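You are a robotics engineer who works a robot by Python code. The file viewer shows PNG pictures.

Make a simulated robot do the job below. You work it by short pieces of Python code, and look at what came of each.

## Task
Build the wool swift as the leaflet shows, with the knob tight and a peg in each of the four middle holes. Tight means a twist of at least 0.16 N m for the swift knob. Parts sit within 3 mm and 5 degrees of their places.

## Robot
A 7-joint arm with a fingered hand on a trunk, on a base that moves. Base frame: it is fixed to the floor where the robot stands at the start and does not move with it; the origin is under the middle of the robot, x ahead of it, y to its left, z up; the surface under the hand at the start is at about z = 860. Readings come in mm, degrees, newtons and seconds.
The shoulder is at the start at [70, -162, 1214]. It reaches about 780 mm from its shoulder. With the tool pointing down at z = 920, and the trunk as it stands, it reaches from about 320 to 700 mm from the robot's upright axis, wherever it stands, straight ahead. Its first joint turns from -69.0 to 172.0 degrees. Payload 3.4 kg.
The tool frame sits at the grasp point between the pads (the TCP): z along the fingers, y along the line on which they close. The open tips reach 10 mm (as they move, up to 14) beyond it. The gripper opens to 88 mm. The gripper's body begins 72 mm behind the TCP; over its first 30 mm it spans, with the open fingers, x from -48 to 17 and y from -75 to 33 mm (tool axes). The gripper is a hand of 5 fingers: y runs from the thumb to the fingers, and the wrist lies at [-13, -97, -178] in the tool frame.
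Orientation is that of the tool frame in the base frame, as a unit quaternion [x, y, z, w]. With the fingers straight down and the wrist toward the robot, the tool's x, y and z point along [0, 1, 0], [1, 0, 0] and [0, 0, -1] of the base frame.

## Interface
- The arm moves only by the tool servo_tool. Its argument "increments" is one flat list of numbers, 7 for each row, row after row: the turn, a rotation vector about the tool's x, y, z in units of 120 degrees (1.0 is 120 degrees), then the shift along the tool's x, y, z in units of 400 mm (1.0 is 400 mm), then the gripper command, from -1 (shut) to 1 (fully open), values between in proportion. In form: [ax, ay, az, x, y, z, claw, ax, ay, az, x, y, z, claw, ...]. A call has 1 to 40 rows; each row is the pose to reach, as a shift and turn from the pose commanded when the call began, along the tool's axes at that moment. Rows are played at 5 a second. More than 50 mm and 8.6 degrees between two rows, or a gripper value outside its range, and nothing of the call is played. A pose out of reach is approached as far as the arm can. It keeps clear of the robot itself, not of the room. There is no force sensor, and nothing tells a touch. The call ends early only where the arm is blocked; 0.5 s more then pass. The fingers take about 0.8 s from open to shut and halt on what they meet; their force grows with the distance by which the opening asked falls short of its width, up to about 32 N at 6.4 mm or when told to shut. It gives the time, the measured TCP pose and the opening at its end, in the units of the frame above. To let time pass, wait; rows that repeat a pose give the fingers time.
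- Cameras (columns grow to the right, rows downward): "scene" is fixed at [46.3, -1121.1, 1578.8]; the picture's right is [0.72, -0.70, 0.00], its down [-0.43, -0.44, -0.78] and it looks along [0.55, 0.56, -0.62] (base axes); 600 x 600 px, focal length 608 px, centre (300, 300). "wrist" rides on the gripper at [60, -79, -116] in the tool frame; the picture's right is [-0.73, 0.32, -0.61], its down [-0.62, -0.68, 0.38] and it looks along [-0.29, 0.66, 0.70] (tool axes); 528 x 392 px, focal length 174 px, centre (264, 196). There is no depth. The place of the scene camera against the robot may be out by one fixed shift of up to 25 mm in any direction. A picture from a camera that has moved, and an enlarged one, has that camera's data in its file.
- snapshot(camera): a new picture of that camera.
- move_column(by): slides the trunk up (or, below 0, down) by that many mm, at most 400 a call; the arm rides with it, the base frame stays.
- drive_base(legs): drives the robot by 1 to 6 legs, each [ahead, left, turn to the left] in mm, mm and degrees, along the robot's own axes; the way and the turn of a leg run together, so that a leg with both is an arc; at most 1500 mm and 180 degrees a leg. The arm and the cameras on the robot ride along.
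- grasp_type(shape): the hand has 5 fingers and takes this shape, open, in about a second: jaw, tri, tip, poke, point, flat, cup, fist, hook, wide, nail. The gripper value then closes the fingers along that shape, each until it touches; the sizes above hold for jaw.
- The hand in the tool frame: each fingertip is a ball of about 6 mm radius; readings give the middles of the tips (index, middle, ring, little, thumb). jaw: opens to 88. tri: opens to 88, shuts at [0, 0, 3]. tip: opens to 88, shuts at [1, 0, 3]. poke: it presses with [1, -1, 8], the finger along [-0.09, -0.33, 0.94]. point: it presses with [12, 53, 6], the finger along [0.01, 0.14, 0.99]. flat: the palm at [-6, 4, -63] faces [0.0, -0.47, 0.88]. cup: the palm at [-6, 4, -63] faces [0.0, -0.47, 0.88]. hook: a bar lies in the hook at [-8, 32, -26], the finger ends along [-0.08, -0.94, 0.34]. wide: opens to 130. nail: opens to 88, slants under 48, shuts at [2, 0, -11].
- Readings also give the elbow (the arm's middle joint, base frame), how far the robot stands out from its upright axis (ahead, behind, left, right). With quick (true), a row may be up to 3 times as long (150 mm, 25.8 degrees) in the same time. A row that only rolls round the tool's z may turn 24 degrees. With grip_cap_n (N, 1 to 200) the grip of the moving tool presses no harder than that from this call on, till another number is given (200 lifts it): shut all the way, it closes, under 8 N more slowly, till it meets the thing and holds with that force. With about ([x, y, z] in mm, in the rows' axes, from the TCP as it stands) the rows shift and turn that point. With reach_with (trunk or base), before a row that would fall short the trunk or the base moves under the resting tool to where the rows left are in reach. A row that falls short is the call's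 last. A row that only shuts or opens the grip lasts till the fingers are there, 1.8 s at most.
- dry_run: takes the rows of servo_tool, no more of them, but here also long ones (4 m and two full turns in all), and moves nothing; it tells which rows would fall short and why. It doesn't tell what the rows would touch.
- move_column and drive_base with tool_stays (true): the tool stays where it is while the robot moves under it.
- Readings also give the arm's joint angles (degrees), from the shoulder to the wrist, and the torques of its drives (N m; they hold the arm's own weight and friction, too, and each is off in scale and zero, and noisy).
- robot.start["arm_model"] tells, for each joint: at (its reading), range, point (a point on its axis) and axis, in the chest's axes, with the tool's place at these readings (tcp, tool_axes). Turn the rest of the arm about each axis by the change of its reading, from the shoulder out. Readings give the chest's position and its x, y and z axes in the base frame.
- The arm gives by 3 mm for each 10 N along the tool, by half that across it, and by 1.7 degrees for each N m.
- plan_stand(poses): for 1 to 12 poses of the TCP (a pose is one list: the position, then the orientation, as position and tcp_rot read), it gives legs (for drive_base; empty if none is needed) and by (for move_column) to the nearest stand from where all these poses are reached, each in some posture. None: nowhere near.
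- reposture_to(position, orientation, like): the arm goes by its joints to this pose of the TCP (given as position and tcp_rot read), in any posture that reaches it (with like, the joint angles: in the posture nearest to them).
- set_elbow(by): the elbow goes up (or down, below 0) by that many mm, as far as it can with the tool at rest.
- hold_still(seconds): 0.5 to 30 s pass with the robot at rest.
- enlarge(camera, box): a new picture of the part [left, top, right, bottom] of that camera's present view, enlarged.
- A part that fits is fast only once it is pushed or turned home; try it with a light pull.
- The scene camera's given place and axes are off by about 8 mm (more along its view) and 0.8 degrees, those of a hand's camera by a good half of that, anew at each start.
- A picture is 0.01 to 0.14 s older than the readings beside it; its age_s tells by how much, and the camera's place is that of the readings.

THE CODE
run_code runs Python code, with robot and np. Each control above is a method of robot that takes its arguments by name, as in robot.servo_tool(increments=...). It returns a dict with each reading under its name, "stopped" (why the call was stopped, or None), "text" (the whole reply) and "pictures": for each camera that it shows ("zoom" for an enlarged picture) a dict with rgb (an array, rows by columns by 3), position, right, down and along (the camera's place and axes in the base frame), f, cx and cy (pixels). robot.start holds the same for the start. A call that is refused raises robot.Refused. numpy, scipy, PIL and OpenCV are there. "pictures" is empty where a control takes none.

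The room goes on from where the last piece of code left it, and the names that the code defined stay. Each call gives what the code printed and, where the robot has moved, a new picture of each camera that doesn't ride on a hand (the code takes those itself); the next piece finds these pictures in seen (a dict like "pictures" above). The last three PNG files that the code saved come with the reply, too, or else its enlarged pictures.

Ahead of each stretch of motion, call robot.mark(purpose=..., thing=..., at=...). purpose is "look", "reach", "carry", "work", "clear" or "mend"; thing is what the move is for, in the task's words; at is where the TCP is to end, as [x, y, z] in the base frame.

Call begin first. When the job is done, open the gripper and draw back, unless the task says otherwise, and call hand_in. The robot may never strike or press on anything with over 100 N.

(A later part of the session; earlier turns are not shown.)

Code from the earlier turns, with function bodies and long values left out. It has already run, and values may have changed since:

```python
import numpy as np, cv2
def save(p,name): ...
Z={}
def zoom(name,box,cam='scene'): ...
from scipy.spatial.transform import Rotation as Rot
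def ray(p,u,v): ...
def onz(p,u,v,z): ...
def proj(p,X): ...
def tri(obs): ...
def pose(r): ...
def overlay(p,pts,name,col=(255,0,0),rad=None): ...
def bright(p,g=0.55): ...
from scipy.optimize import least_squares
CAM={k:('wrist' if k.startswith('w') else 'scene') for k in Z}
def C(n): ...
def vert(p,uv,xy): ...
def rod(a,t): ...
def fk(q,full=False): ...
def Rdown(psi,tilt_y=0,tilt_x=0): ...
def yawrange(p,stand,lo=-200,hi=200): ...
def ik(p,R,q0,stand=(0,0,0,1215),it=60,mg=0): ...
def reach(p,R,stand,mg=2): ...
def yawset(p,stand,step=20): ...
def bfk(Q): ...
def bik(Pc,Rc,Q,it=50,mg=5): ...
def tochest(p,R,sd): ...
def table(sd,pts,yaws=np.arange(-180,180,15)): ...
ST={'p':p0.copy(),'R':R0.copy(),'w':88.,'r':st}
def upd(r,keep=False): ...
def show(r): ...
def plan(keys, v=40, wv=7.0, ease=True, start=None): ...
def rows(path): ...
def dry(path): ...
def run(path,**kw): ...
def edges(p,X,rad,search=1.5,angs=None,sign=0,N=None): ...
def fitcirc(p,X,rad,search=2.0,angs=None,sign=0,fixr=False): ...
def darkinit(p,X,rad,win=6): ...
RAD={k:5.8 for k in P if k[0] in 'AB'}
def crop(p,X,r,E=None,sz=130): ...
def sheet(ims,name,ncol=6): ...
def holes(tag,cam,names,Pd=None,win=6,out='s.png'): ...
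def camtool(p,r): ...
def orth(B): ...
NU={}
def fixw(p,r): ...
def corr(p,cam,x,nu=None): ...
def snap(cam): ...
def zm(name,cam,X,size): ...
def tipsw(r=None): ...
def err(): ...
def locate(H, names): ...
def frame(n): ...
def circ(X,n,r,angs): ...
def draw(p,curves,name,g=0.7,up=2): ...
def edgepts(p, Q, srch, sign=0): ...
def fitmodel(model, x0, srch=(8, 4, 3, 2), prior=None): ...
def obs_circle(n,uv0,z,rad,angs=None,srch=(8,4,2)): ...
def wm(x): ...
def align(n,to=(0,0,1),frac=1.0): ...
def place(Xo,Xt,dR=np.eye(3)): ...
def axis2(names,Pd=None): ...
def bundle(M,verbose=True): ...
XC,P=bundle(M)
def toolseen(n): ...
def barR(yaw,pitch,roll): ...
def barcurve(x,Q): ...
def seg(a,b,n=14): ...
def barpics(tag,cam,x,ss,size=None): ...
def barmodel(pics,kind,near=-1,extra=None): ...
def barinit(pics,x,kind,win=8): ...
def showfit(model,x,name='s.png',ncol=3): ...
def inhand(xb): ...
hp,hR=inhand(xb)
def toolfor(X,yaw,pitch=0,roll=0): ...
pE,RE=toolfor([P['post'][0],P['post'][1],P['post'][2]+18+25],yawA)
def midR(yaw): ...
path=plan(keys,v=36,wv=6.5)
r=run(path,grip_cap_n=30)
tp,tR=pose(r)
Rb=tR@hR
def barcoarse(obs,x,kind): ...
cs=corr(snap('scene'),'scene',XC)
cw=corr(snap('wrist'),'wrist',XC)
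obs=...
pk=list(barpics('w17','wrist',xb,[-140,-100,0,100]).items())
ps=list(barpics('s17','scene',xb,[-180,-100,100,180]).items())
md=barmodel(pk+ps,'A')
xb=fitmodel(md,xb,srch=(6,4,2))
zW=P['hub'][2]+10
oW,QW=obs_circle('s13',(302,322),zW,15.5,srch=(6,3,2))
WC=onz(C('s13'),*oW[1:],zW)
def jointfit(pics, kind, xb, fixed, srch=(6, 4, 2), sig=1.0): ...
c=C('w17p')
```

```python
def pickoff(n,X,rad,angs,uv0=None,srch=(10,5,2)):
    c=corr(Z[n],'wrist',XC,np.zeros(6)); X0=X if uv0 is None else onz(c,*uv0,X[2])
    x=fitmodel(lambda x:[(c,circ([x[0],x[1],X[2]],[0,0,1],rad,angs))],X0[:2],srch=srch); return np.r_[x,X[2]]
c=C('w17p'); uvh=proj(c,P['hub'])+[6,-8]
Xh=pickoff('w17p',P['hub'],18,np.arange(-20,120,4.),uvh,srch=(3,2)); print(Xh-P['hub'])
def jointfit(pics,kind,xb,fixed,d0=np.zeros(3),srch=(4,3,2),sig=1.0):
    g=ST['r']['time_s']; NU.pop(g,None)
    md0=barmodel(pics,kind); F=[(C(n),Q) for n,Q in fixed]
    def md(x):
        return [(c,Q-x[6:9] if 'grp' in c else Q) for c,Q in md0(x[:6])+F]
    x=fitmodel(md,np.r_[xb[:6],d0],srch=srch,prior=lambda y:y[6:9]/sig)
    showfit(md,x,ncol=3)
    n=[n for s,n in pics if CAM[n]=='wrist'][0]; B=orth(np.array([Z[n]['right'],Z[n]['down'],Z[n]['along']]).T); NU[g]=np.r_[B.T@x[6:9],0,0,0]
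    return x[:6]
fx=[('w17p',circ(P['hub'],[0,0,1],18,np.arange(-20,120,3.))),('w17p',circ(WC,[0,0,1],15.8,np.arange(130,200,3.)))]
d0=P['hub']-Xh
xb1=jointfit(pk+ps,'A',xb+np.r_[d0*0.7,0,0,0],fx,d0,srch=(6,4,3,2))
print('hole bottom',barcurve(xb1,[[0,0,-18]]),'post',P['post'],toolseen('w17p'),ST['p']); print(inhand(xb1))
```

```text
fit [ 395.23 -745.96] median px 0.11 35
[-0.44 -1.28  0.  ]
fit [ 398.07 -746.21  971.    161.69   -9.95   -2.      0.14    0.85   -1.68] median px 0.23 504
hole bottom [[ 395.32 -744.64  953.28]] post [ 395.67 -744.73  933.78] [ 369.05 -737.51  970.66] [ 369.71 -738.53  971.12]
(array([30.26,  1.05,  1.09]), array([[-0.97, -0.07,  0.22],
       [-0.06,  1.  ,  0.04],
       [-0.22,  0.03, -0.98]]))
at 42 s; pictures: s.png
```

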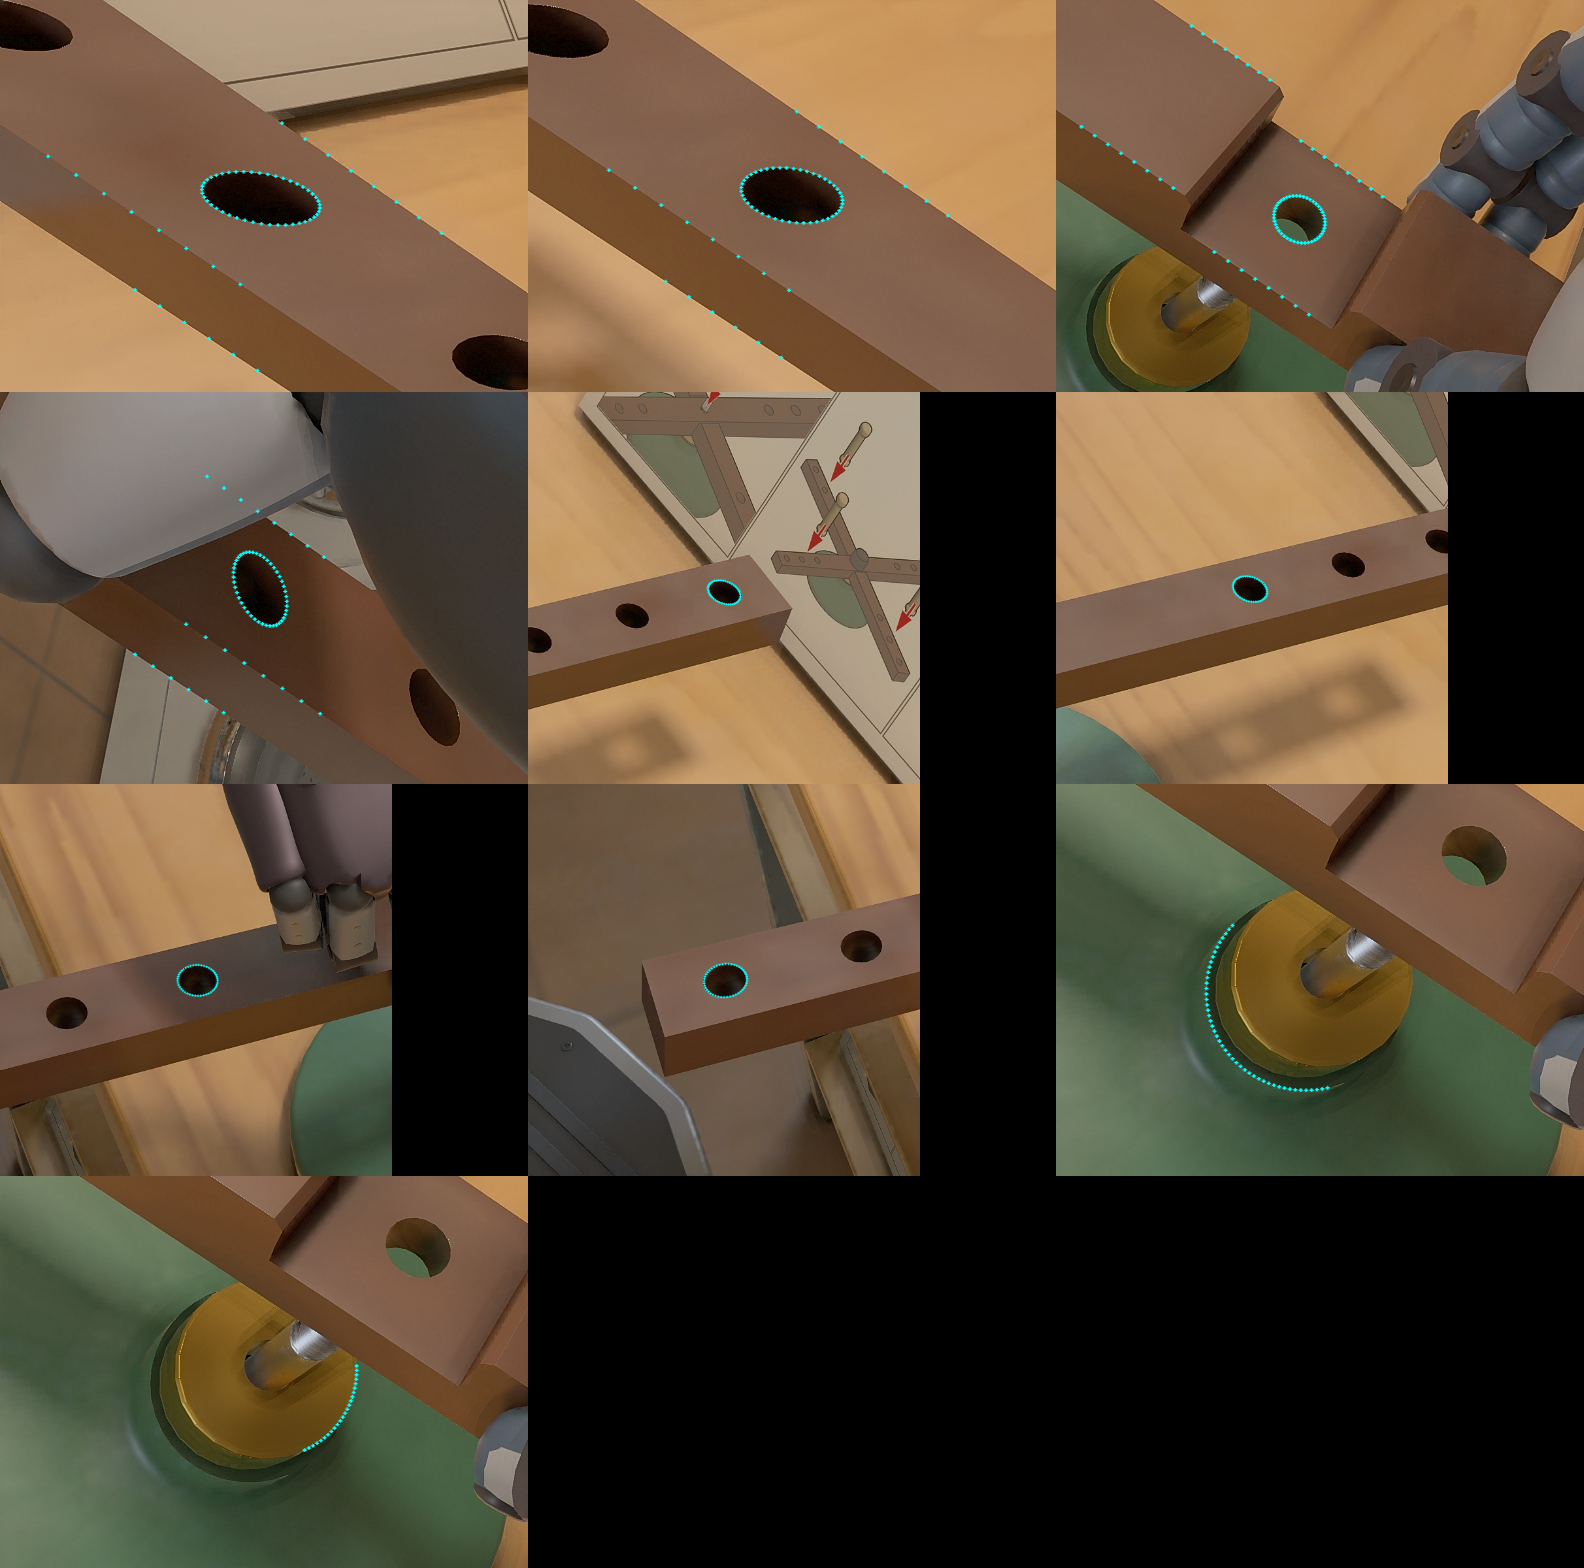

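```python
def barmove(xb,Xt,yaw,pitch=0,roll=0,loc=(0,0,-18)):
    dR=barR(yaw,pitch,roll)@barR(*xb[3:6]).T; Xo=barcurve(xb,[loc])[0]
    pn,Rn=place(Xo,Xt,dR); xn=np.r_[np.array(Xt)-barR(yaw,pitch,roll)@np.array(loc,float),yaw,pitch,roll]
    return pn,Rn,xn
pn,Rn,xb=barmove(xb1,P['post']+[0,0,4],163,1.0,0)
path=plan([(pn,Rn,0)],v=12,wv=5); dry(path)
r=run(path); print(r['fingertips'])
def barlook(tag,xb,kind,ws,ss,win=8):
    global pk,ps
    pk=list(barpics('w'+tag,'wrist',xb,ws).items()); ps=list(barpics('s'+tag,'scene',xb,ss).items())
    xb=barinit(pk+ps,xb,kind,win=win); return xb
xb=barlook('18',xb,'A',[-140,-100,0,100],[-180,-100,100,180])
md=barmodel(pk+ps,'A'); xb=fitmodel(md,xb,srch=(6,4,2)); showfit(md,xb,ncol=3)
zm('w18p','wrist',WC+[0,0,10],88); c=C('w18p')
draw(c,[circ(WC,[0,0,1],15.8,np.arange(0,360,10.)),circ(P['hub'],[0,0,1],18,np.arange(0,360,10.)),P['post']],'a1.png');
```

```text
4 every row is in reach
fingertips at the last pose, as now bent (base frame): [[373.0, -755.0, 950.0], [360.0, -752.0, 947.0], [337.0, -723.0, 999.0], [327.0, -720.0, 1000.0], [375.0, -720.0, 948.0]]
t 43.2 stopped None pos [ 368.5 -738.2  951. ] psi -103.84 z [0.2202, -0.0981, -0.9705] w 17.0 q [40.8, 130.7, -73.3, 118.8, 58.5, -58.9, 128.3] err [ 1.22 -0.28  0.61]
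[[8.5, 15.5, 2.4], [-6.5, 16.3, 3.2], [-20.7, -4.0, -55.7], [-31.7, -5.3, -59.0], [2.8, -18.3, 2.4]]
init [ 396.75 -744.75  956.43  164.93    0.11    0.04] [ 0.  1.  2.  1.  3.  3.  1.  1.  2. -9.  2. -7.  5. -2.  6.  0.]
fit [ 397.21 -745.03  956.48  164.76   -0.07    0.23] median px 0.15 300
at 43 s; pictures: scene, s.png, a1.png
```

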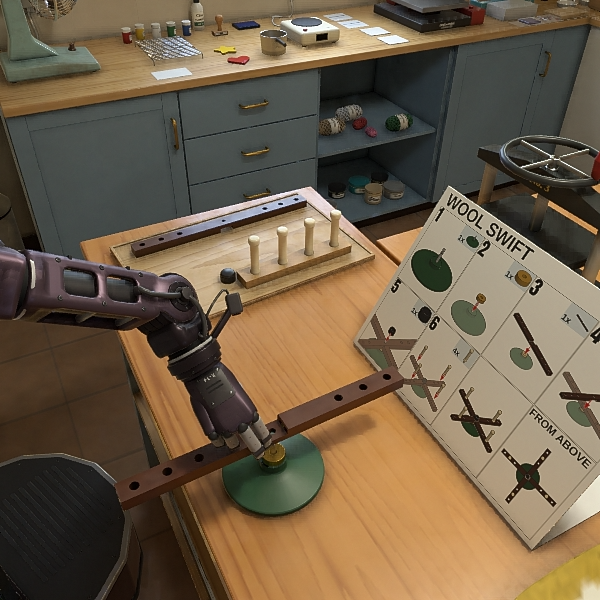

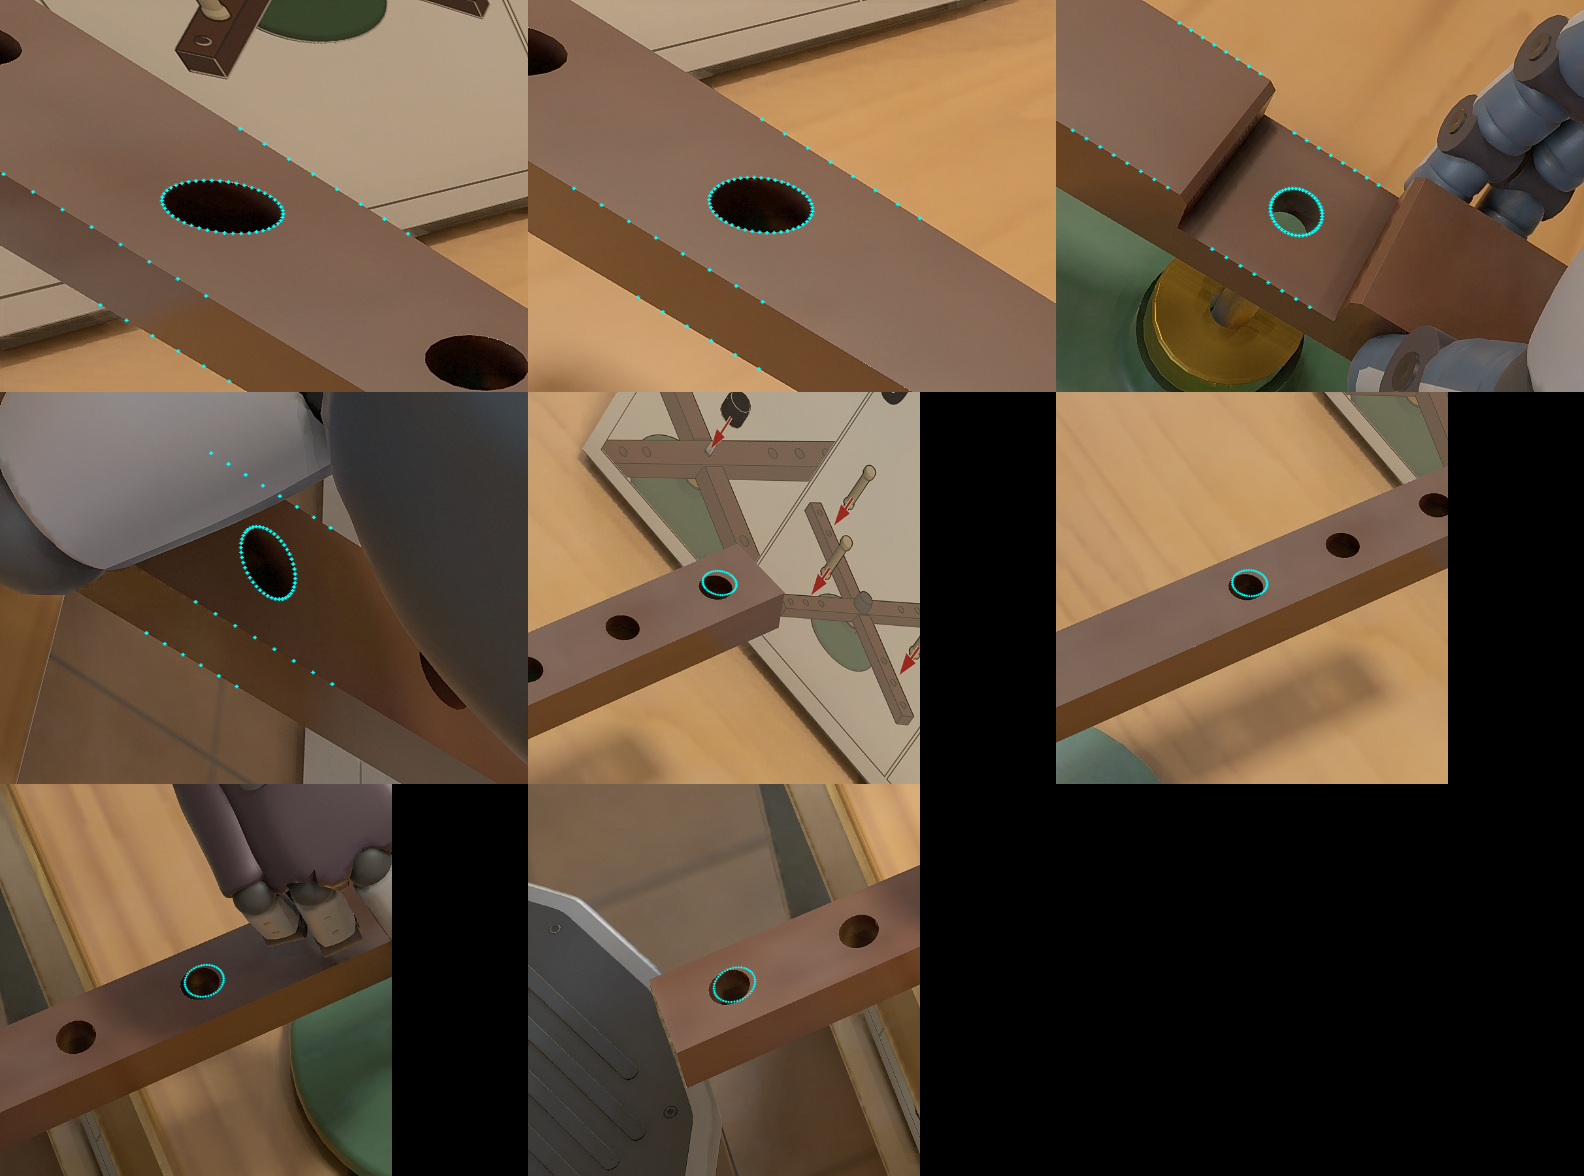

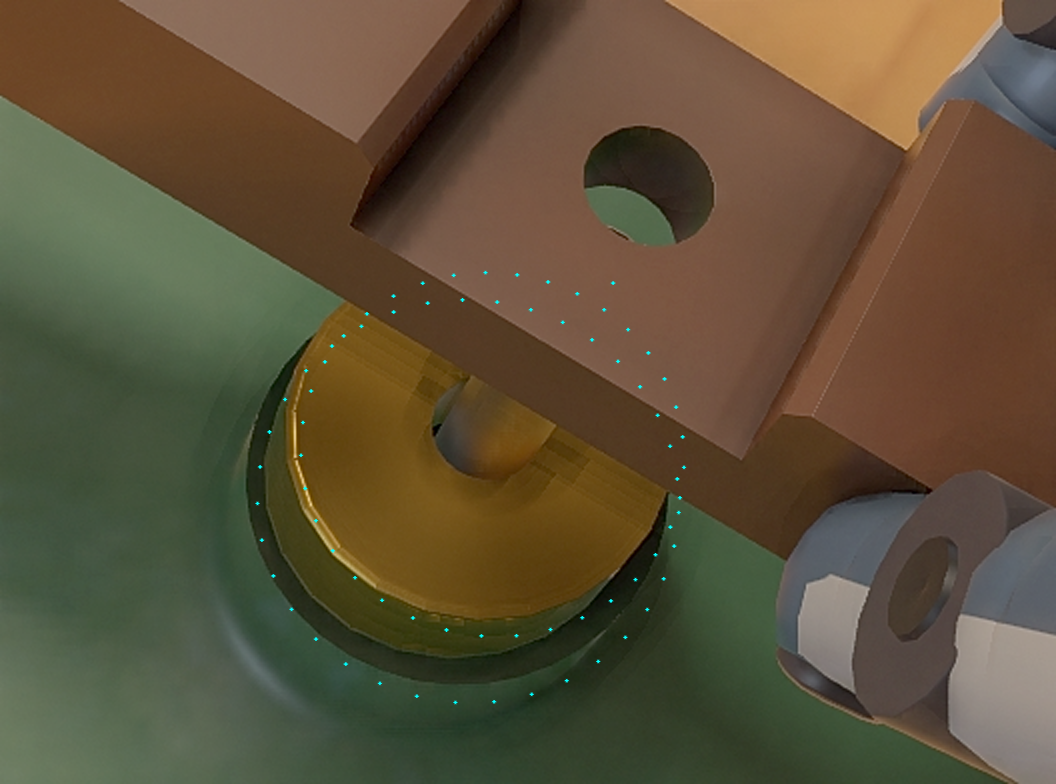

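```python
uvh=proj(c,P['hub'])+[-5,-9]
Xh=pickoff('w18p',P['hub'],18,np.arange(-20,120,4.),uvh,srch=(3,2)); d0=P['hub']-Xh; print(d0)
fx=[('w18p',circ(P['hub'],[0,0,1],18,np.arange(-20,120,3.)))]
xb1=jointfit(pk+ps,'A',xb+np.r_[d0,0,0,0],fx,d0,srch=(6,4,3,2))
print('hole bottom',barcurve(xb1,[[0,0,-18]]),'post',P['post'],toolseen('w18p'),ST['p']); print(inhand(xb1))
```

```text
fit [ 397.   -745.89] median px 0.12 35
[-1.33  1.21  0.  ]
fit [ 395.96 -744.3   955.13  164.69   -0.17    0.25   -1.38    0.71   -1.42] median px 0.22 503
hole bottom [[ 395.89 -744.36  937.13]] post [ 395.67 -744.73  933.78] [ 366.91 -737.5   949.61] [ 367.28 -737.92  950.39]
(array([30.29, -0.09,  1.76]), array([[-0.97, -0.03,  0.24],
       [-0.03,  1.  ,  0.04],
       [-0.24,  0.03, -0.97]]))
at 43 s; pictures: s.png
```

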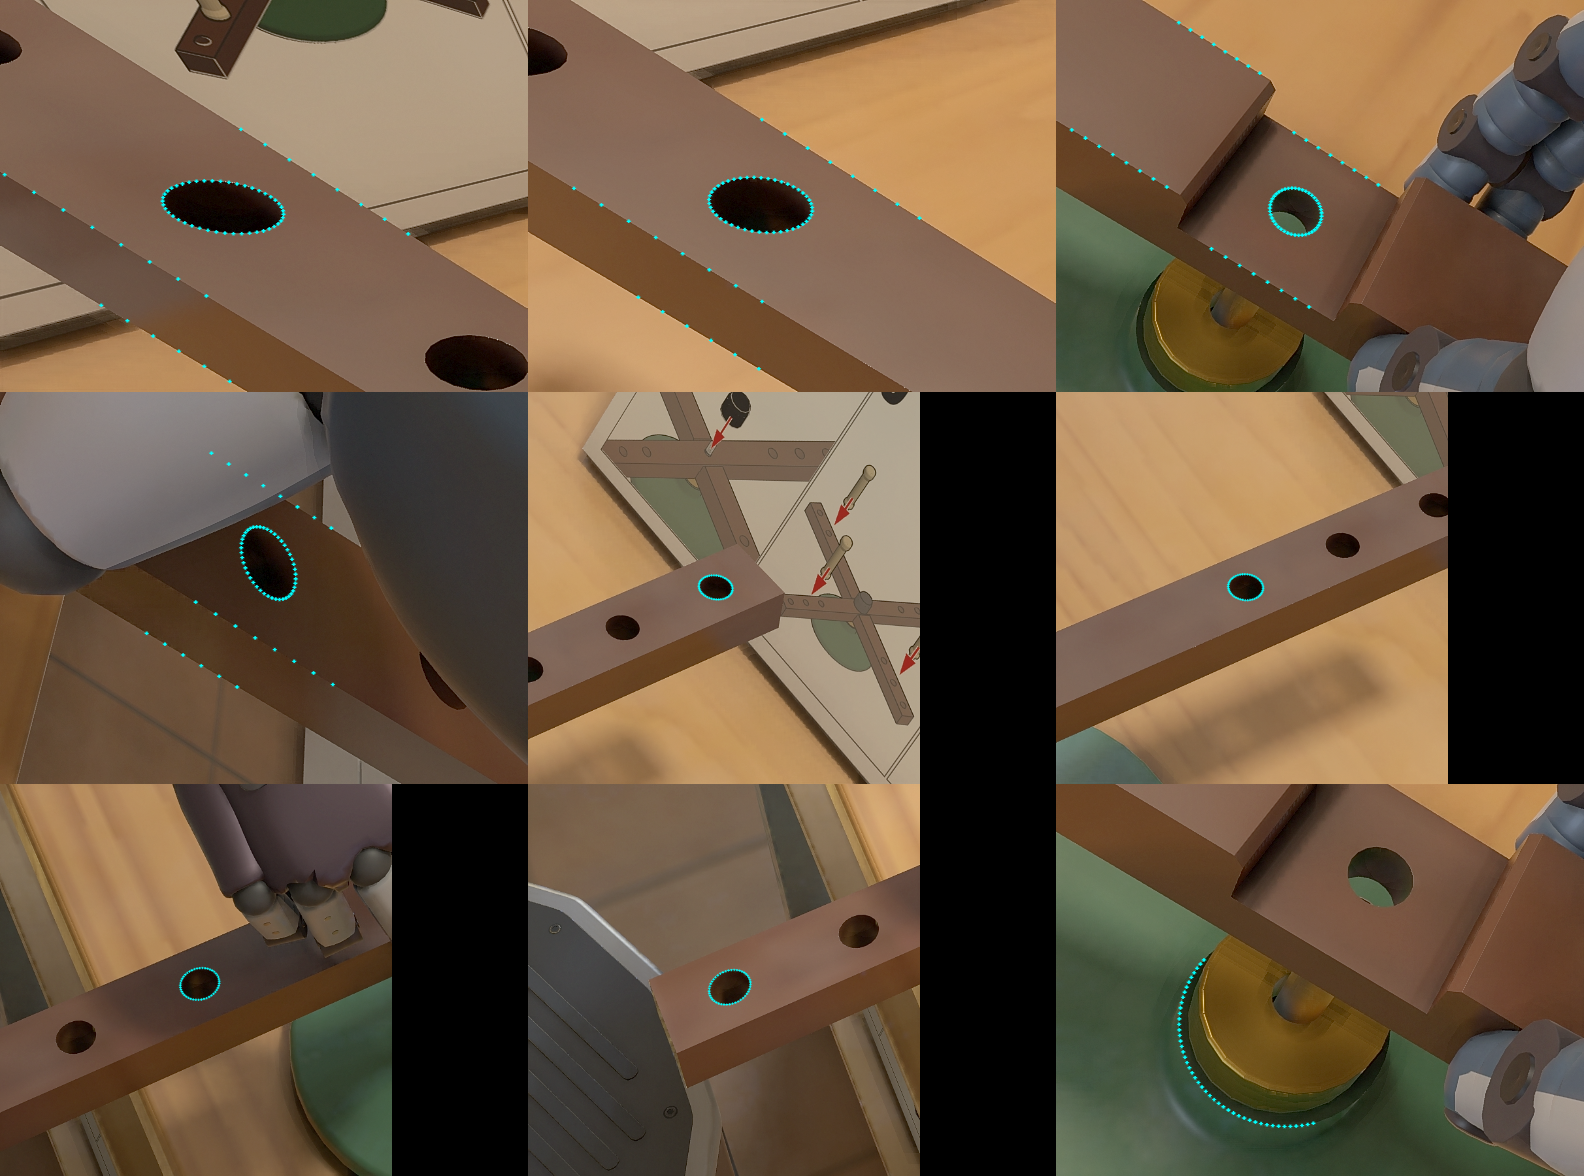

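```python
path=[]
zs=[935.0,932,928,921,913,906.5,903.0]
for i,z in enumerate(zs):
    pn,Rn,xb=barmove(xb1,[P['post'][0],P['post'][1],z],164.7,0.3+0.1*i,0); path.append((pn,Rn,0))
robot.mark(purpose='carry',thing='lower arm (notch up)',at=pn.tolist())
r=run(path); print(r['fingertips'],r['joint torques'])
xb=barlook('19',xb,'A',[-140,-100,100],[-180,-100,100,180])
md=barmodel(ps,'A'); x=fitmodel(md,xb,srch=(6,4,2),prior=lambda y:[y[5],(y[2]-xb[2])*.1]); 
zm('w19p','wrist',WC+[0,0,10],100); save(bright(Z['w19p'],.7),'a2.png'); zm('s19p','scene',WC+[0,0,10],70); save(bright(Z['s19p'],.7),'a1.png')
```

```text
t 45.1 stopped None pos [ 369.1 -736.2  916.5] psi -103.87 z [0.2374, -0.102, -0.966] w 16.9 q [42.3, 126.9, -79.4, 119.0, 50.8, -57.8, 135.2] err [2.29 2.08 0.8 ]
[[7.7, 16.2, 3.0], [-7.1, 16.1, 2.5], [-20.7, -4.0, -55.7], [-31.7, -5.3, -59.0], [2.4, -17.9, 2.4]] [-0.38, 10.02, 3.71, -0.11, -0.19, -0.02, -0.01]
init [ 395.61 -743.41  922.31  164.      2.22    0.  ] [  1.   0.   5.   2.  -0.   0.  -1. -12.   0.  -9.   2.  -3.   4.  -0.]
fit [ 394.45 -744.45  922.15  163.89    1.6     0.4 ] median px 0.09 182
at 45 s; pictures: scene, a2.png, a1.png
```

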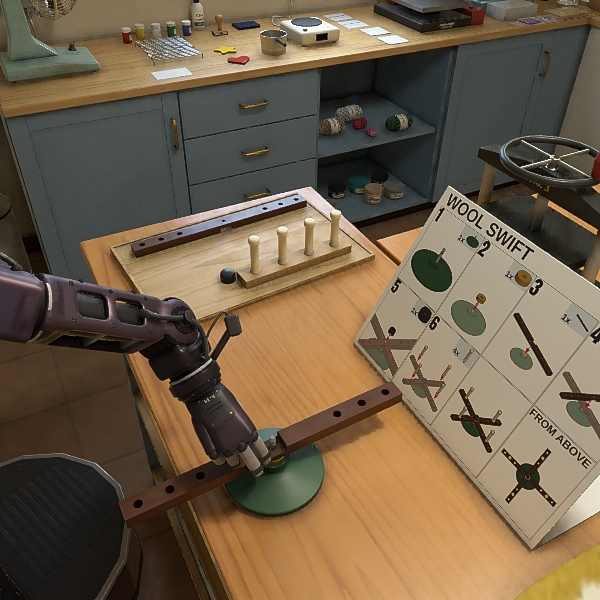

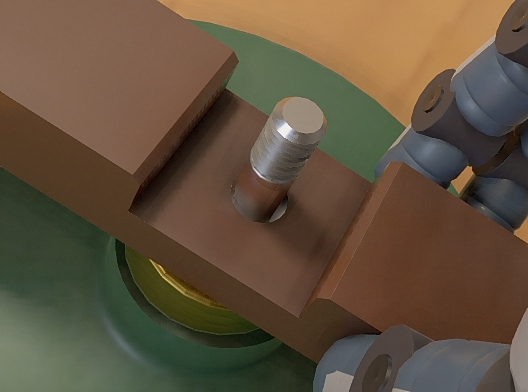

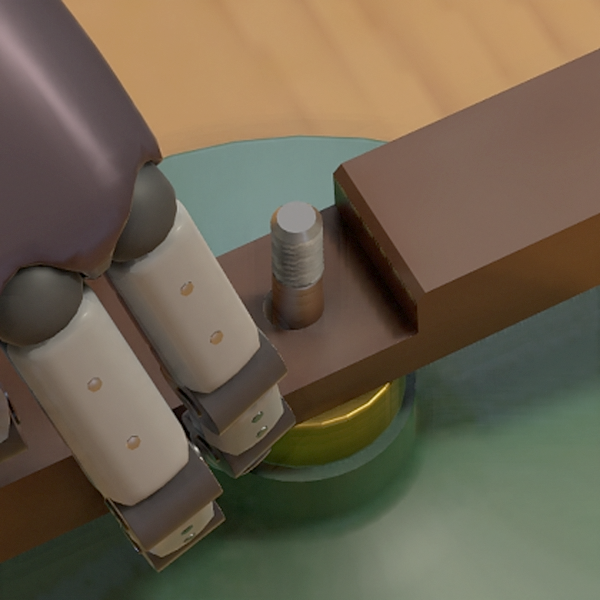

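```python
def onplane(c,uv,X,n):
    o,d=ray(c,*uv); return o+d*((np.array(X)-o)@n)/(d@n)
Rt=Rdown(-30); tp=np.array([511,-351.5,899])
for uv,xx in [((322,262),-40),((380,258),-28),((232,214),-38)]:
    print(Rt.T@(onplane(C('hand6'),uv,tp+Rt[:,0]*xx,Rt[:,0])-tp))
dB=axis2(['B1','B2','B3','Bc','B4','B5','B6']); aB=np.degrees(np.arctan2(dB[1],dB[0])); nB=np.array([-dB[1],dB[0],0]); print(aB)
c=C('w3')
for uv in [(0,207),(150,119),(305,29)]:
    for z in (872,): X=onz(c,*uv,z); print((X-P['Bc'])@dB,(X-P['Bc'])@nB)
draw(c,[seg(P['Bc']+nB*14-50*dB,P['Bc']+nB*14+200*dB,30),seg(P['Bc']+nB*30+[0,0,-14],P['Bc']+nB*30+[0,0,-14]+60*dB,7)],'a1.png');
```

```text
[-40.     5.53 -36.29]
[-28.    15.54 -26.4 ]
[-38.    -8.01 -47.56]
-13.542921256044028
-51.44828113685729 45.89972099047113
52.67287598777744 46.471250457962434
200.15014758689304 46.783781198081535
at 45 s; pictures: a1.png
```

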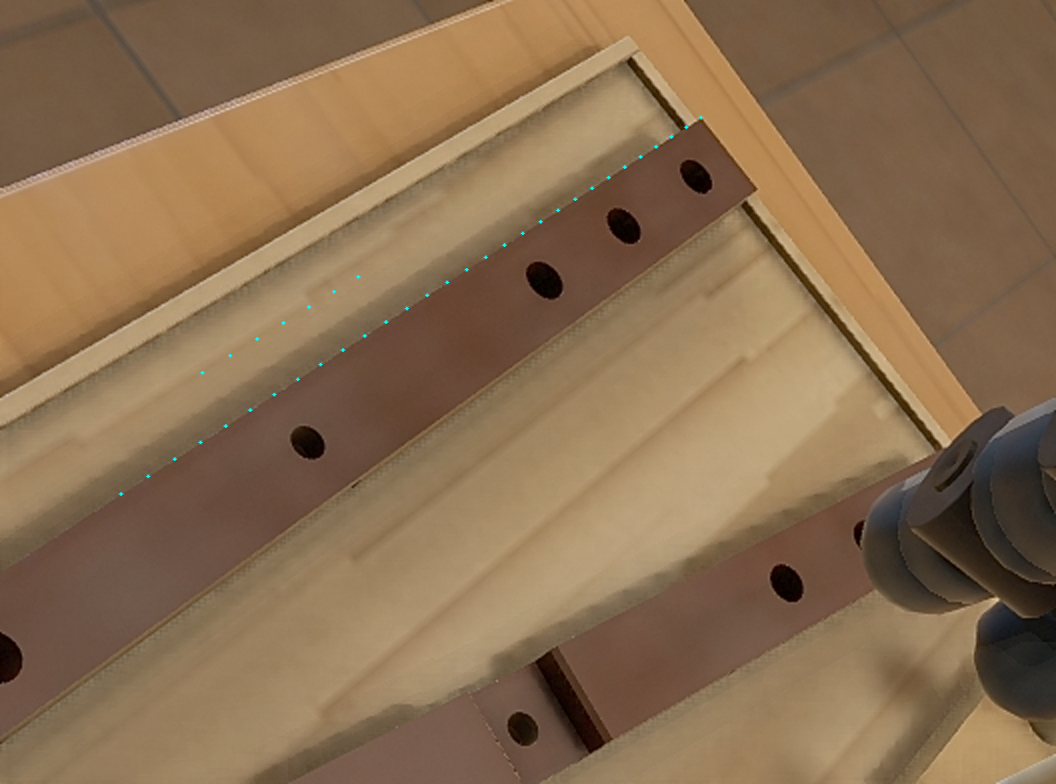

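```python
gB=P['Bc']+31.5*dB; gB[2]=880.2; RB=Rdown(aB+90)
p1=ST['p'].copy(); R1=ST['R']
rel=[(p1,R1,46)]
up=plan([(p1+[-3,1,45],R1,46),(np.array([410,-690,995]),Rdown(-80),46),(np.array([540,-540,1010]),Rdown(-15),46),(np.array([700,-320,1000]),Rdown(55),46),(gB+[0,0,45],RB,46)],v=45,wv=8.2,start=rel[-1])
r=robot.dry_run(increments=rows(rel+up)); print(len(rel+up),r['text'])
if 'every row is in reach' in r['text']:
    robot.mark(purpose='clear',thing='lower arm (notch up)',at=(p1+[0,0,45]).tolist())
    run(rel)
    robot.mark(purpose='reach',thing='upper arm (notch down)',at=gB.tolist())
    r=run(up); print(r['fingertips'],r['elbow'])
    save(snap('wrist'),'w.png'); H=holes('w20','wrist',['B1','B2','B3','Bc','B5','B6'])
    p=zm('s20','scene',P['hub']+[0,0,15],70); save(p,'a1.png')
```

```text
27 every row is in reach
fingertips at the last pose, as now bent (base frame): [[765.0, -213.0, 922.0], [780.0, -217.0, 922.0], [789.0, -240.0, 980.0], [798.0, -243.0, 984.0], [763.0, -248.0, 923.0]]
t 46.6 stopped None pos [ 369.6 -736.4  916. ] psi -103.89 z [0.2395, -0.1024, -0.9655] w 46.2 q [42.4, 126.8, -79.4, 118.9, 50.7, -57.7, 135.2] err [2.79 1.88 0.3 ]
t 53.4 stopped None pos [ 769.4 -230.9  923.8] psi 76.45 z [0.004, -0.0005, -1.0] w 46.2 q [82.3, 28.0, -72.6, 46.9, 106.0, -73.7, -57.3] err [ 1.12  0.37 -1.4 ]
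[[7.0, 28.6, 4.1], [-6.4, 28.9, 3.8], [-21.4, -5.3, -47.5], [-29.8, -6.6, -52.2], [-0.4, -29.9, 2.1]] [507.5, -398.2, 1084.2]
B1 out
B2 [ 601.82 -191.37  885.86] [ 0.26 -0.27  0.  ] r 5.95 e 0.02 60
B3 [ 640.7  -200.71  885.84] [ 0.25 -0.25  0.  ] r 5.94 e 0.02 60
Bc [ 738.   -223.93  885.84] [ 0.35 -0.04  0.  ] r 4.40 e 0.05 58
B5 [ 873.95 -256.84  885.83] [ 0.17 -0.16  0.  ] r 5.92 e 0.02 60
B6 [ 912.8  -266.2   885.84] [ 0.14 -0.19  0.  ] r 5.91 e 0.03 60
at 53 s; pictures: scene, w.png, s.png, a1.png
```

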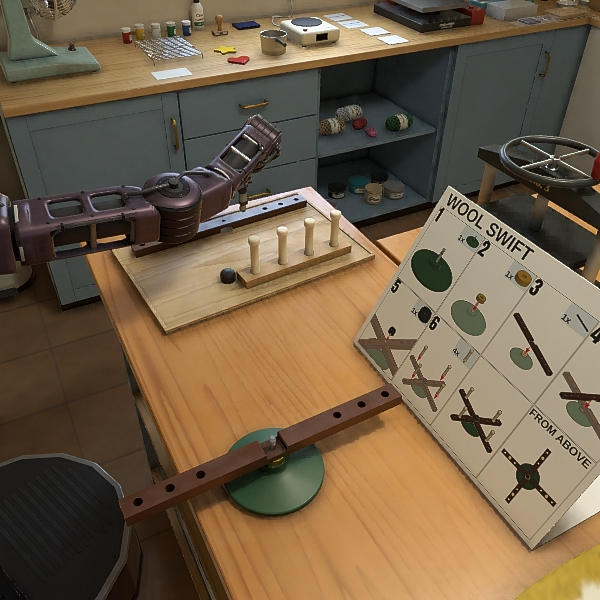

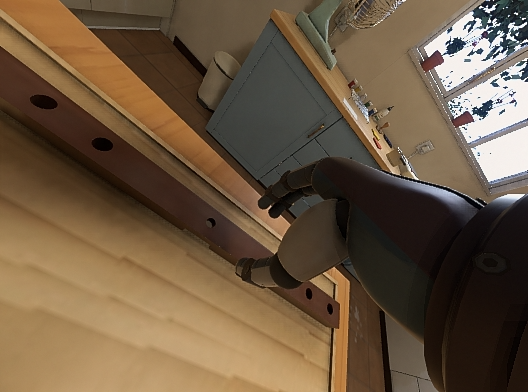

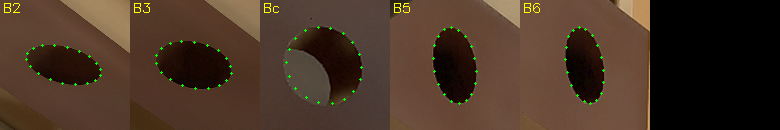

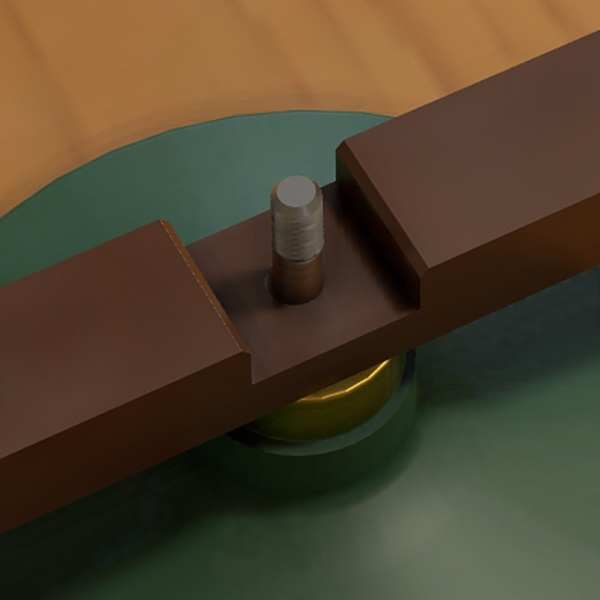

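```python
tp=locate(H,['B2','B3','B5','B6']); off=tp-ST['p']
xA=np.r_[P['post'][:2],920.7,164.5,0,0]
psA=list(barpics('s21','scene',xA,[-180,-100,100,180]).items()); xA=barinit(psA,xA,'A')
xA=fitmodel(barmodel(psA,'A'),xA,srch=(4,3,2),prior=lambda y:[y[5]*10,(y[2]-920.7)*10])
c=C('s20'); RbA=barR(*xA[3:6])
for uv,z in [((252,383),911.5),((419,308),911.5),((243,350),920.7),((430,267),920.7),((296,187),933.8)]: print(RbA.T@(onz(c,*uv,z)-xA[:3]))
o,Q=obs_circle('s20',(296,190),P['post'][2],3,srch=(4,2))
r=run(plan([(gB-off+[0,0,0.5],RB,44)],v=22)); print(r['fingertips'],r['joint torques'],r['elbow'])
H=holes('w22','wrist',['B2','B3','Bc','B5','B6']); tp=locate(H,[k for k in H if k!='Bc']); print(gB)
save(bright(snap('wrist'),.7),'w.png')
```

```text
tool by sight [ 769.19 -230.76  923.86] rot [-0.01  0.    0.01] res 0.12828249238282297
init [ 395.24 -744.44  921.46  164.23   -0.08   -0.  ] [ 0.  0. -0. -0. -0.  0.  0.  0.]
fit [ 395.05 -744.51  921.63  164.17   -0.01    0.03] median px 0.12 182
[ 13.96  13.01 -10.14]
[-14.72  12.96 -10.13]
[15.34 13.22 -0.94]
[-16.5   13.23  -0.93]
[-0.98 -0.7  12.17]
fit [ 395.69 -744.72    2.96] median px 0.09 71
t 54.6 stopped None pos [ 768.3 -232.1  881.2] psi 76.45 z [0.0037, -0.0025, -1.0] w 45.3 q [77.6, 27.4, -71.9, 45.8, 104.9, -70.5, -60.2] err [ 0.94 -0.33 -0.84]
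[[7.1, 28.4, 4.1], [-6.4, 28.9, 3.8], [-21.4, -5.3, -47.5], [-29.8, -6.6, -52.2], [0.2, -29.2, 3.0]] [16.16, 0.61, 4.03, 1.72, 0.48, 0.16, -0.02] [504.1, -398.2, 1060.1]
B2 [ 601.8  -192.08  885.86] [ 0.24 -0.98  0.  ] r 5.95 e 0.02 60
B3 [ 640.73 -201.45  885.84] [ 0.28 -0.99  0.  ] r 5.96 e 0.02 60
Bc [ 738.16 -224.88  885.84] [ 0.5  -0.99  0.  ] r 4.56 e 0.03 60
B5 [ 874.59 -257.81  885.83] [ 0.81 -1.14  0.  ] r 5.94 e 0.02 60
B6 [ 913.54 -267.22  885.84] [ 0.88 -1.21  0.  ] r 5.94 e 0.04 60
tool by sight [ 767.95 -230.82  880.81] rot [ 0.02 -0.02 -0.  ] res 0.2031523210963397
[ 768.28 -231.27  880.2 ]
at 55 s; pictures: scene, s.png, w.png
```

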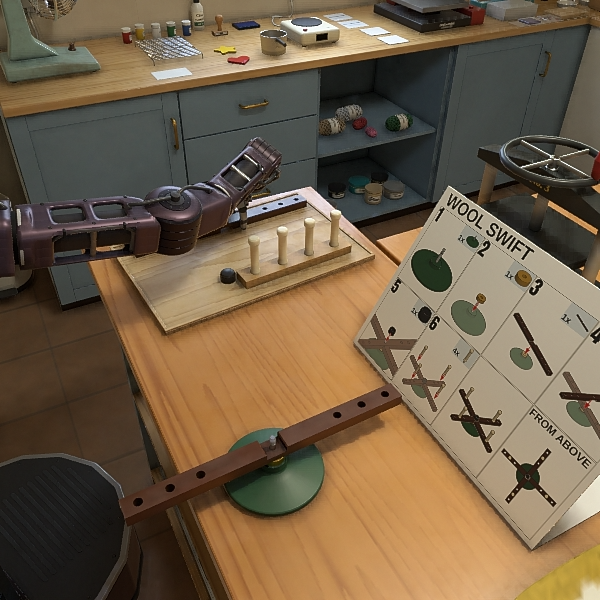

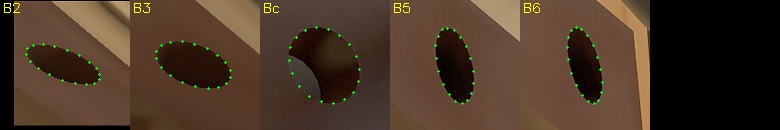

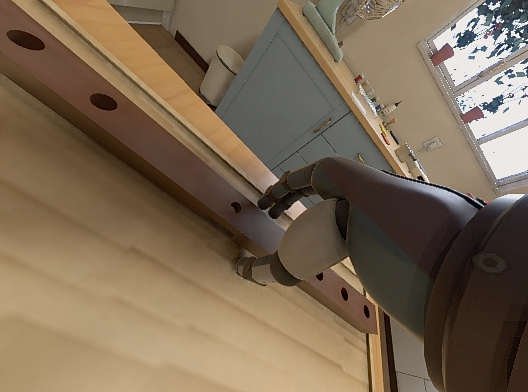

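```python
r=run([(ST['p'],RB,0)],grip_cap_n=30); print(r['fingertips'])
xb=np.r_[P['Bc'],aB,0,0]
pk=list(barpics('w23','wrist',xb,[-140,-100,0,140]).items()); NU[r['time_s']]=NU[Z['w22B2']['grp']]+np.r_[orth(np.array([Z['w22B2'][k] for k in('right','down','along')]))@(Z['w22B2']['position']-Z[pk[0][1]]['position']),0,0,0]
xb=barinit(pk,xb,'B'); md=barmodel(pk,'B'); xb=fitmodel(md,xb,srch=(6,4,2)); showfit(md,xb,ncol=2)
hp,hR=inhand(xb); print(hp,hR)
yawB=xA[3]-270
def midR(yaw,pit=0): return barR(yaw,pit,0)@hR.T
piv=np.array([0,0,3.])
def crept(a):
    dR=Rot.from_rotvec([0,np.radians(-a),0]).as_matrix(); return piv+dR@(hp-piv),dR@hR
hp1,hR1=crept(9); print(hp1,hR1)
RE=barR(yawB,0,0)@hR1.T; pE=P['post']+[0,0,18+22]-RE@hp1
keys=[(ST['p']+[-2,-2,50],midR(aB,2),0),(np.array([735,-280,1005]),midR(-22,3.5),0),(np.array([640,-420,1025]),midR(-48,5),0),(np.array([480,-640,1010]),midR(-88,7.5),0),(pE,RE,0)]
path=plan(keys,v=42,wv=7); dry(path); print(pE)
```

```text
t 56.4 stopped None pos [ 768.1 -231.7  881. ] psi 76.45 z [0.004, -0.0005, -1.0] w 17.7 q [77.6, 27.4, -71.8, 45.8, 104.9, -70.5, -60.2] err [ 0.74  0.07 -1.04]
[[6.0, 15.6, 2.5], [-10.0, 15.8, 3.0], [-20.5, -5.4, -50.3], [-28.8, -7.0, -56.0], [-0.4, -18.2, 3.3]]
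init [ 738.9  -222.95  886.19  -16.11   -0.1     0.  ] [ 0. -0.  1. -0. -3.  2.  1. -1.]
fit [ 738.87 -223.22  886.13  -16.09   -0.02   -0.04] median px 0.17 256
[29.85  0.45 -5.43] [[-1.   -0.04 -0.  ]
 [-0.04  1.    0.  ]
 [ 0.    0.   -1.  ]]
[30.8   0.45 -0.65] [[-0.99 -0.04  0.15]
 [-0.04  1.    0.  ]
 [-0.15 -0.01 -0.99]]
20 every row is in reach
fingertips at the last pose, as now bent (base frame): [[406.0, -771.0, 966.0], [402.0, -786.0, 964.0], [377.0, -800.0, 1016.0], [373.0, -809.0, 1019.0], [371.0, -769.0, 965.0]]
[ 388.25 -774.15  968.41]
at 56 s; pictures: scene, s.png
```

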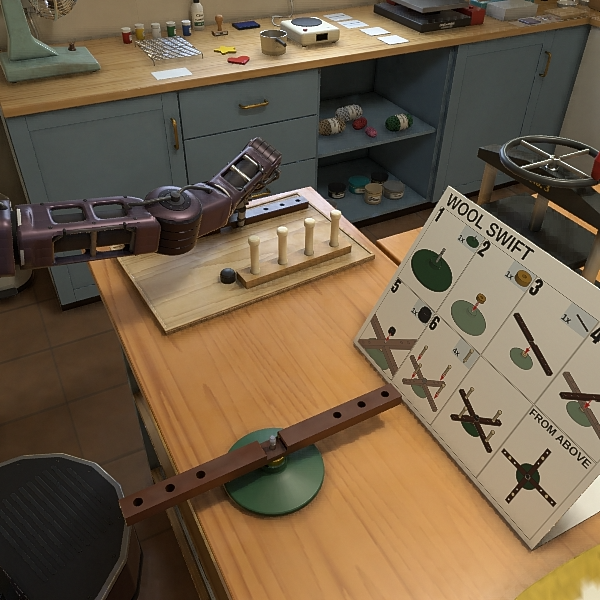

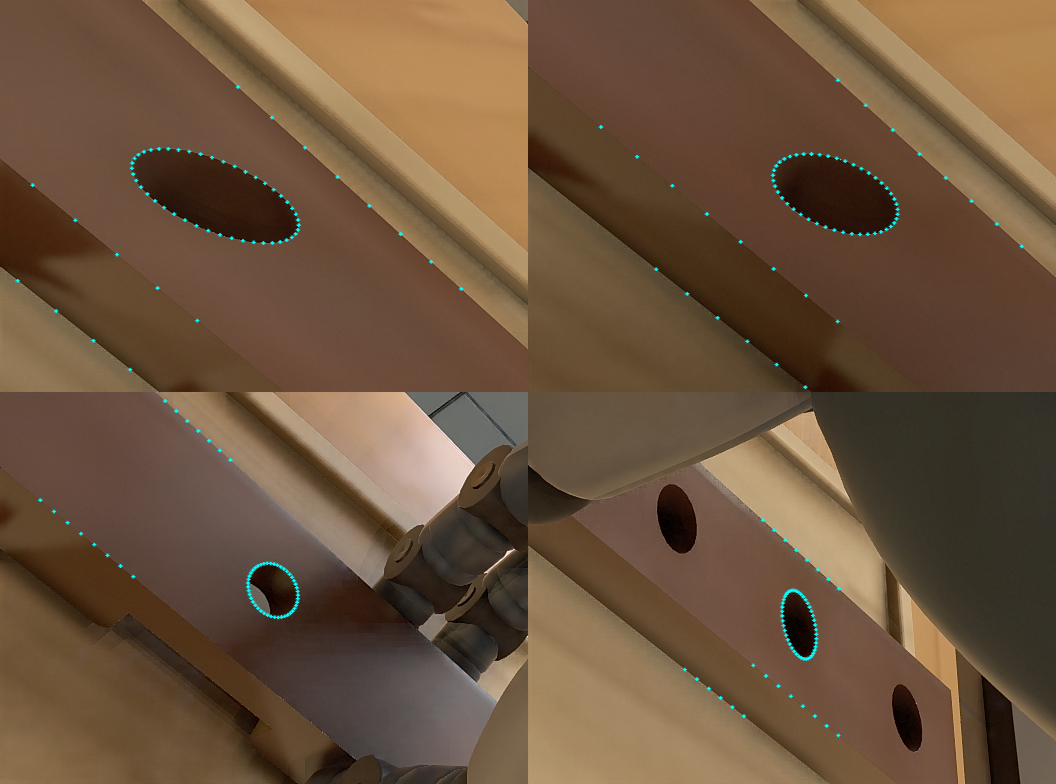

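```python
keys[0]=(ST['p']+[-2,-2,50],midR(-16.3,2),0)
path=plan(keys,v=42,wv=7)
robot.mark(purpose='carry',thing='upper arm (notch down)',at=pE.tolist())
r=run(path); print(r['fingertips'],r['elbow'])
save(bright(snap('wrist'),.8),'w.png')
```

```text
t 61.7 stopped None pos [ 389.1 -773.1  967.8] psi -13.10 z [0.0323, 0.1453, -0.9889] w 14.6 q [91.2, 119.6, -83.0, 74.1, 111.7, -68.2, -27.8] err [ 0.85  1.05 -0.61]
[[15.4, 12.9, 3.1], [-11.2, 12.7, 3.5], [-21.2, -4.3, -55.7], [-30.5, -4.4, -59.0], [4.6, -19.5, 2.9]] [111.7, -596.7, 1106.8]
at 62 s; pictures: scene, w.png
```

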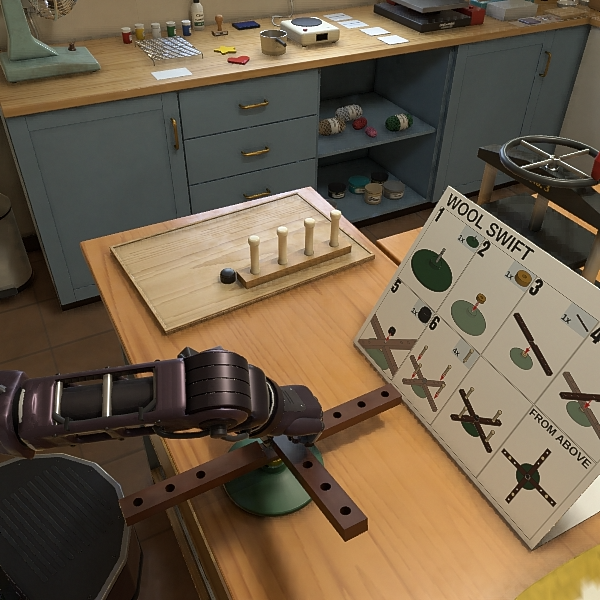

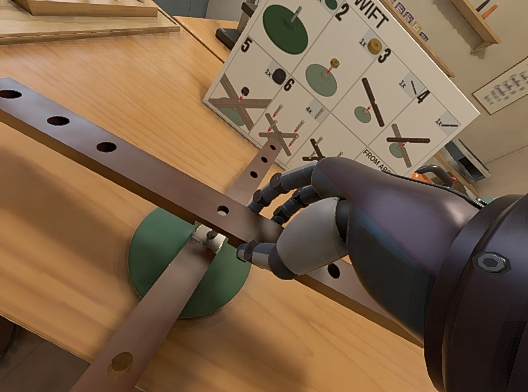

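```python
cs=corr(snap('scene'),'scene',XC); cw=corr(snap('wrist'),'wrist',XC)
obs=[(cs,180,(345,510)),(cs,140,(325,486)),(cs,100,(307,465)),(cw,-180,(10,94)),(cw,-140,(57,121)),(cw,-100,(106,146)),(cw,0,(223,209)),(cw,100,(335,270))]
xb=np.r_[P['post']+[0,0,40],yawB,0,0]; xb=barcoarse(obs,xb,'B')
# lower arm's holes as fixed points
for s in (-180,-140,-100,100,140,180):
    k='a%d'%s; P[k]=barcurve(xA,[[s,0,0]])[0]; RAD[k]=5.95
HA=holes('w24','wrist',['a-180','a-140','a-100','a100'],out='s2.png')
HAs=holes('s24','scene',['a-180','a-140','a-100','a100','a140','a180'],out='s3.png')
xb=barlook('24',xb,'B',[-140,-100,0,100],[100,180],win=4)
md=barmodel(pk+ps,'B'); xb=fitmodel(md,xb,srch=(6,4,2)); showfit(md,xb,ncol=3); print(inhand(xb))
```

```text
coarse [ 394.84 -736.46  968.37 -104.85  -11.01    0.  ] [ 0.8 -0.2  0.4 -0.3 -0.1 -1.3 -0.4 -0.1  1.1 -0.7 -0.1  0.4 -0.7  0.8 -0.3  1.   0. ]
a-180 [ 567.92 -792.56  921.59] [-0.3   1.05  0.  ] r 5.87 e 0.05 60
a-140 [ 529.45 -781.64  921.6 ] [-0.3   1.06  0.  ] r 5.88 e 0.07 60
a-100 [ 490.98 -770.76  921.61] [-0.28  1.03  0.  ] r 5.92 e 0.03 60
a100 [ 301.95 -716.08  921.65] [3.1  1.14 0.  ] r 5.74 e 0.18 56
a-180 [ 568.23 -793.62  921.59] [-0.   -0.01  0.  ] r 5.92 e 0.03 60
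a-140 [ 529.75 -782.7   921.6 ] [ 0. -0.  0.] r 5.92 e 0.03 60
a-100 [ 491.27 -771.79  921.61] [ 0.01 -0.01  0.  ] r 5.92 e 0.02 60
a100 [ 298.85 -717.23  921.65] [ 0.01 -0.    0.  ] r 5.91 e 0.02 60
a140 [ 260.36 -706.32  921.66] [ 0.   -0.01  0.  ] r 5.94 e 0.03 60
a180 [ 221.87 -695.41  921.67] [-0.01 -0.    0.  ] r 5.93 e 0.03 60
init [ 394.96 -737.01  967.58 -104.76  -10.7    -0.  ] [ 1.  1. -1. -1. -1. -6.  0.  2. -1. -3.  6.  2.]
fit [ 395.16 -737.28  967.41 -104.59  -10.63   -0.81] median px 0.16 290
(array([35.81, -2.46,  5.94]), array([[-0.94, -0.03,  0.33],
       [-0.02,  1.  ,  0.02],
       [-0.33,  0.01, -0.94]]))
at 62 s; pictures: s2.png, s3.png, s.png
```

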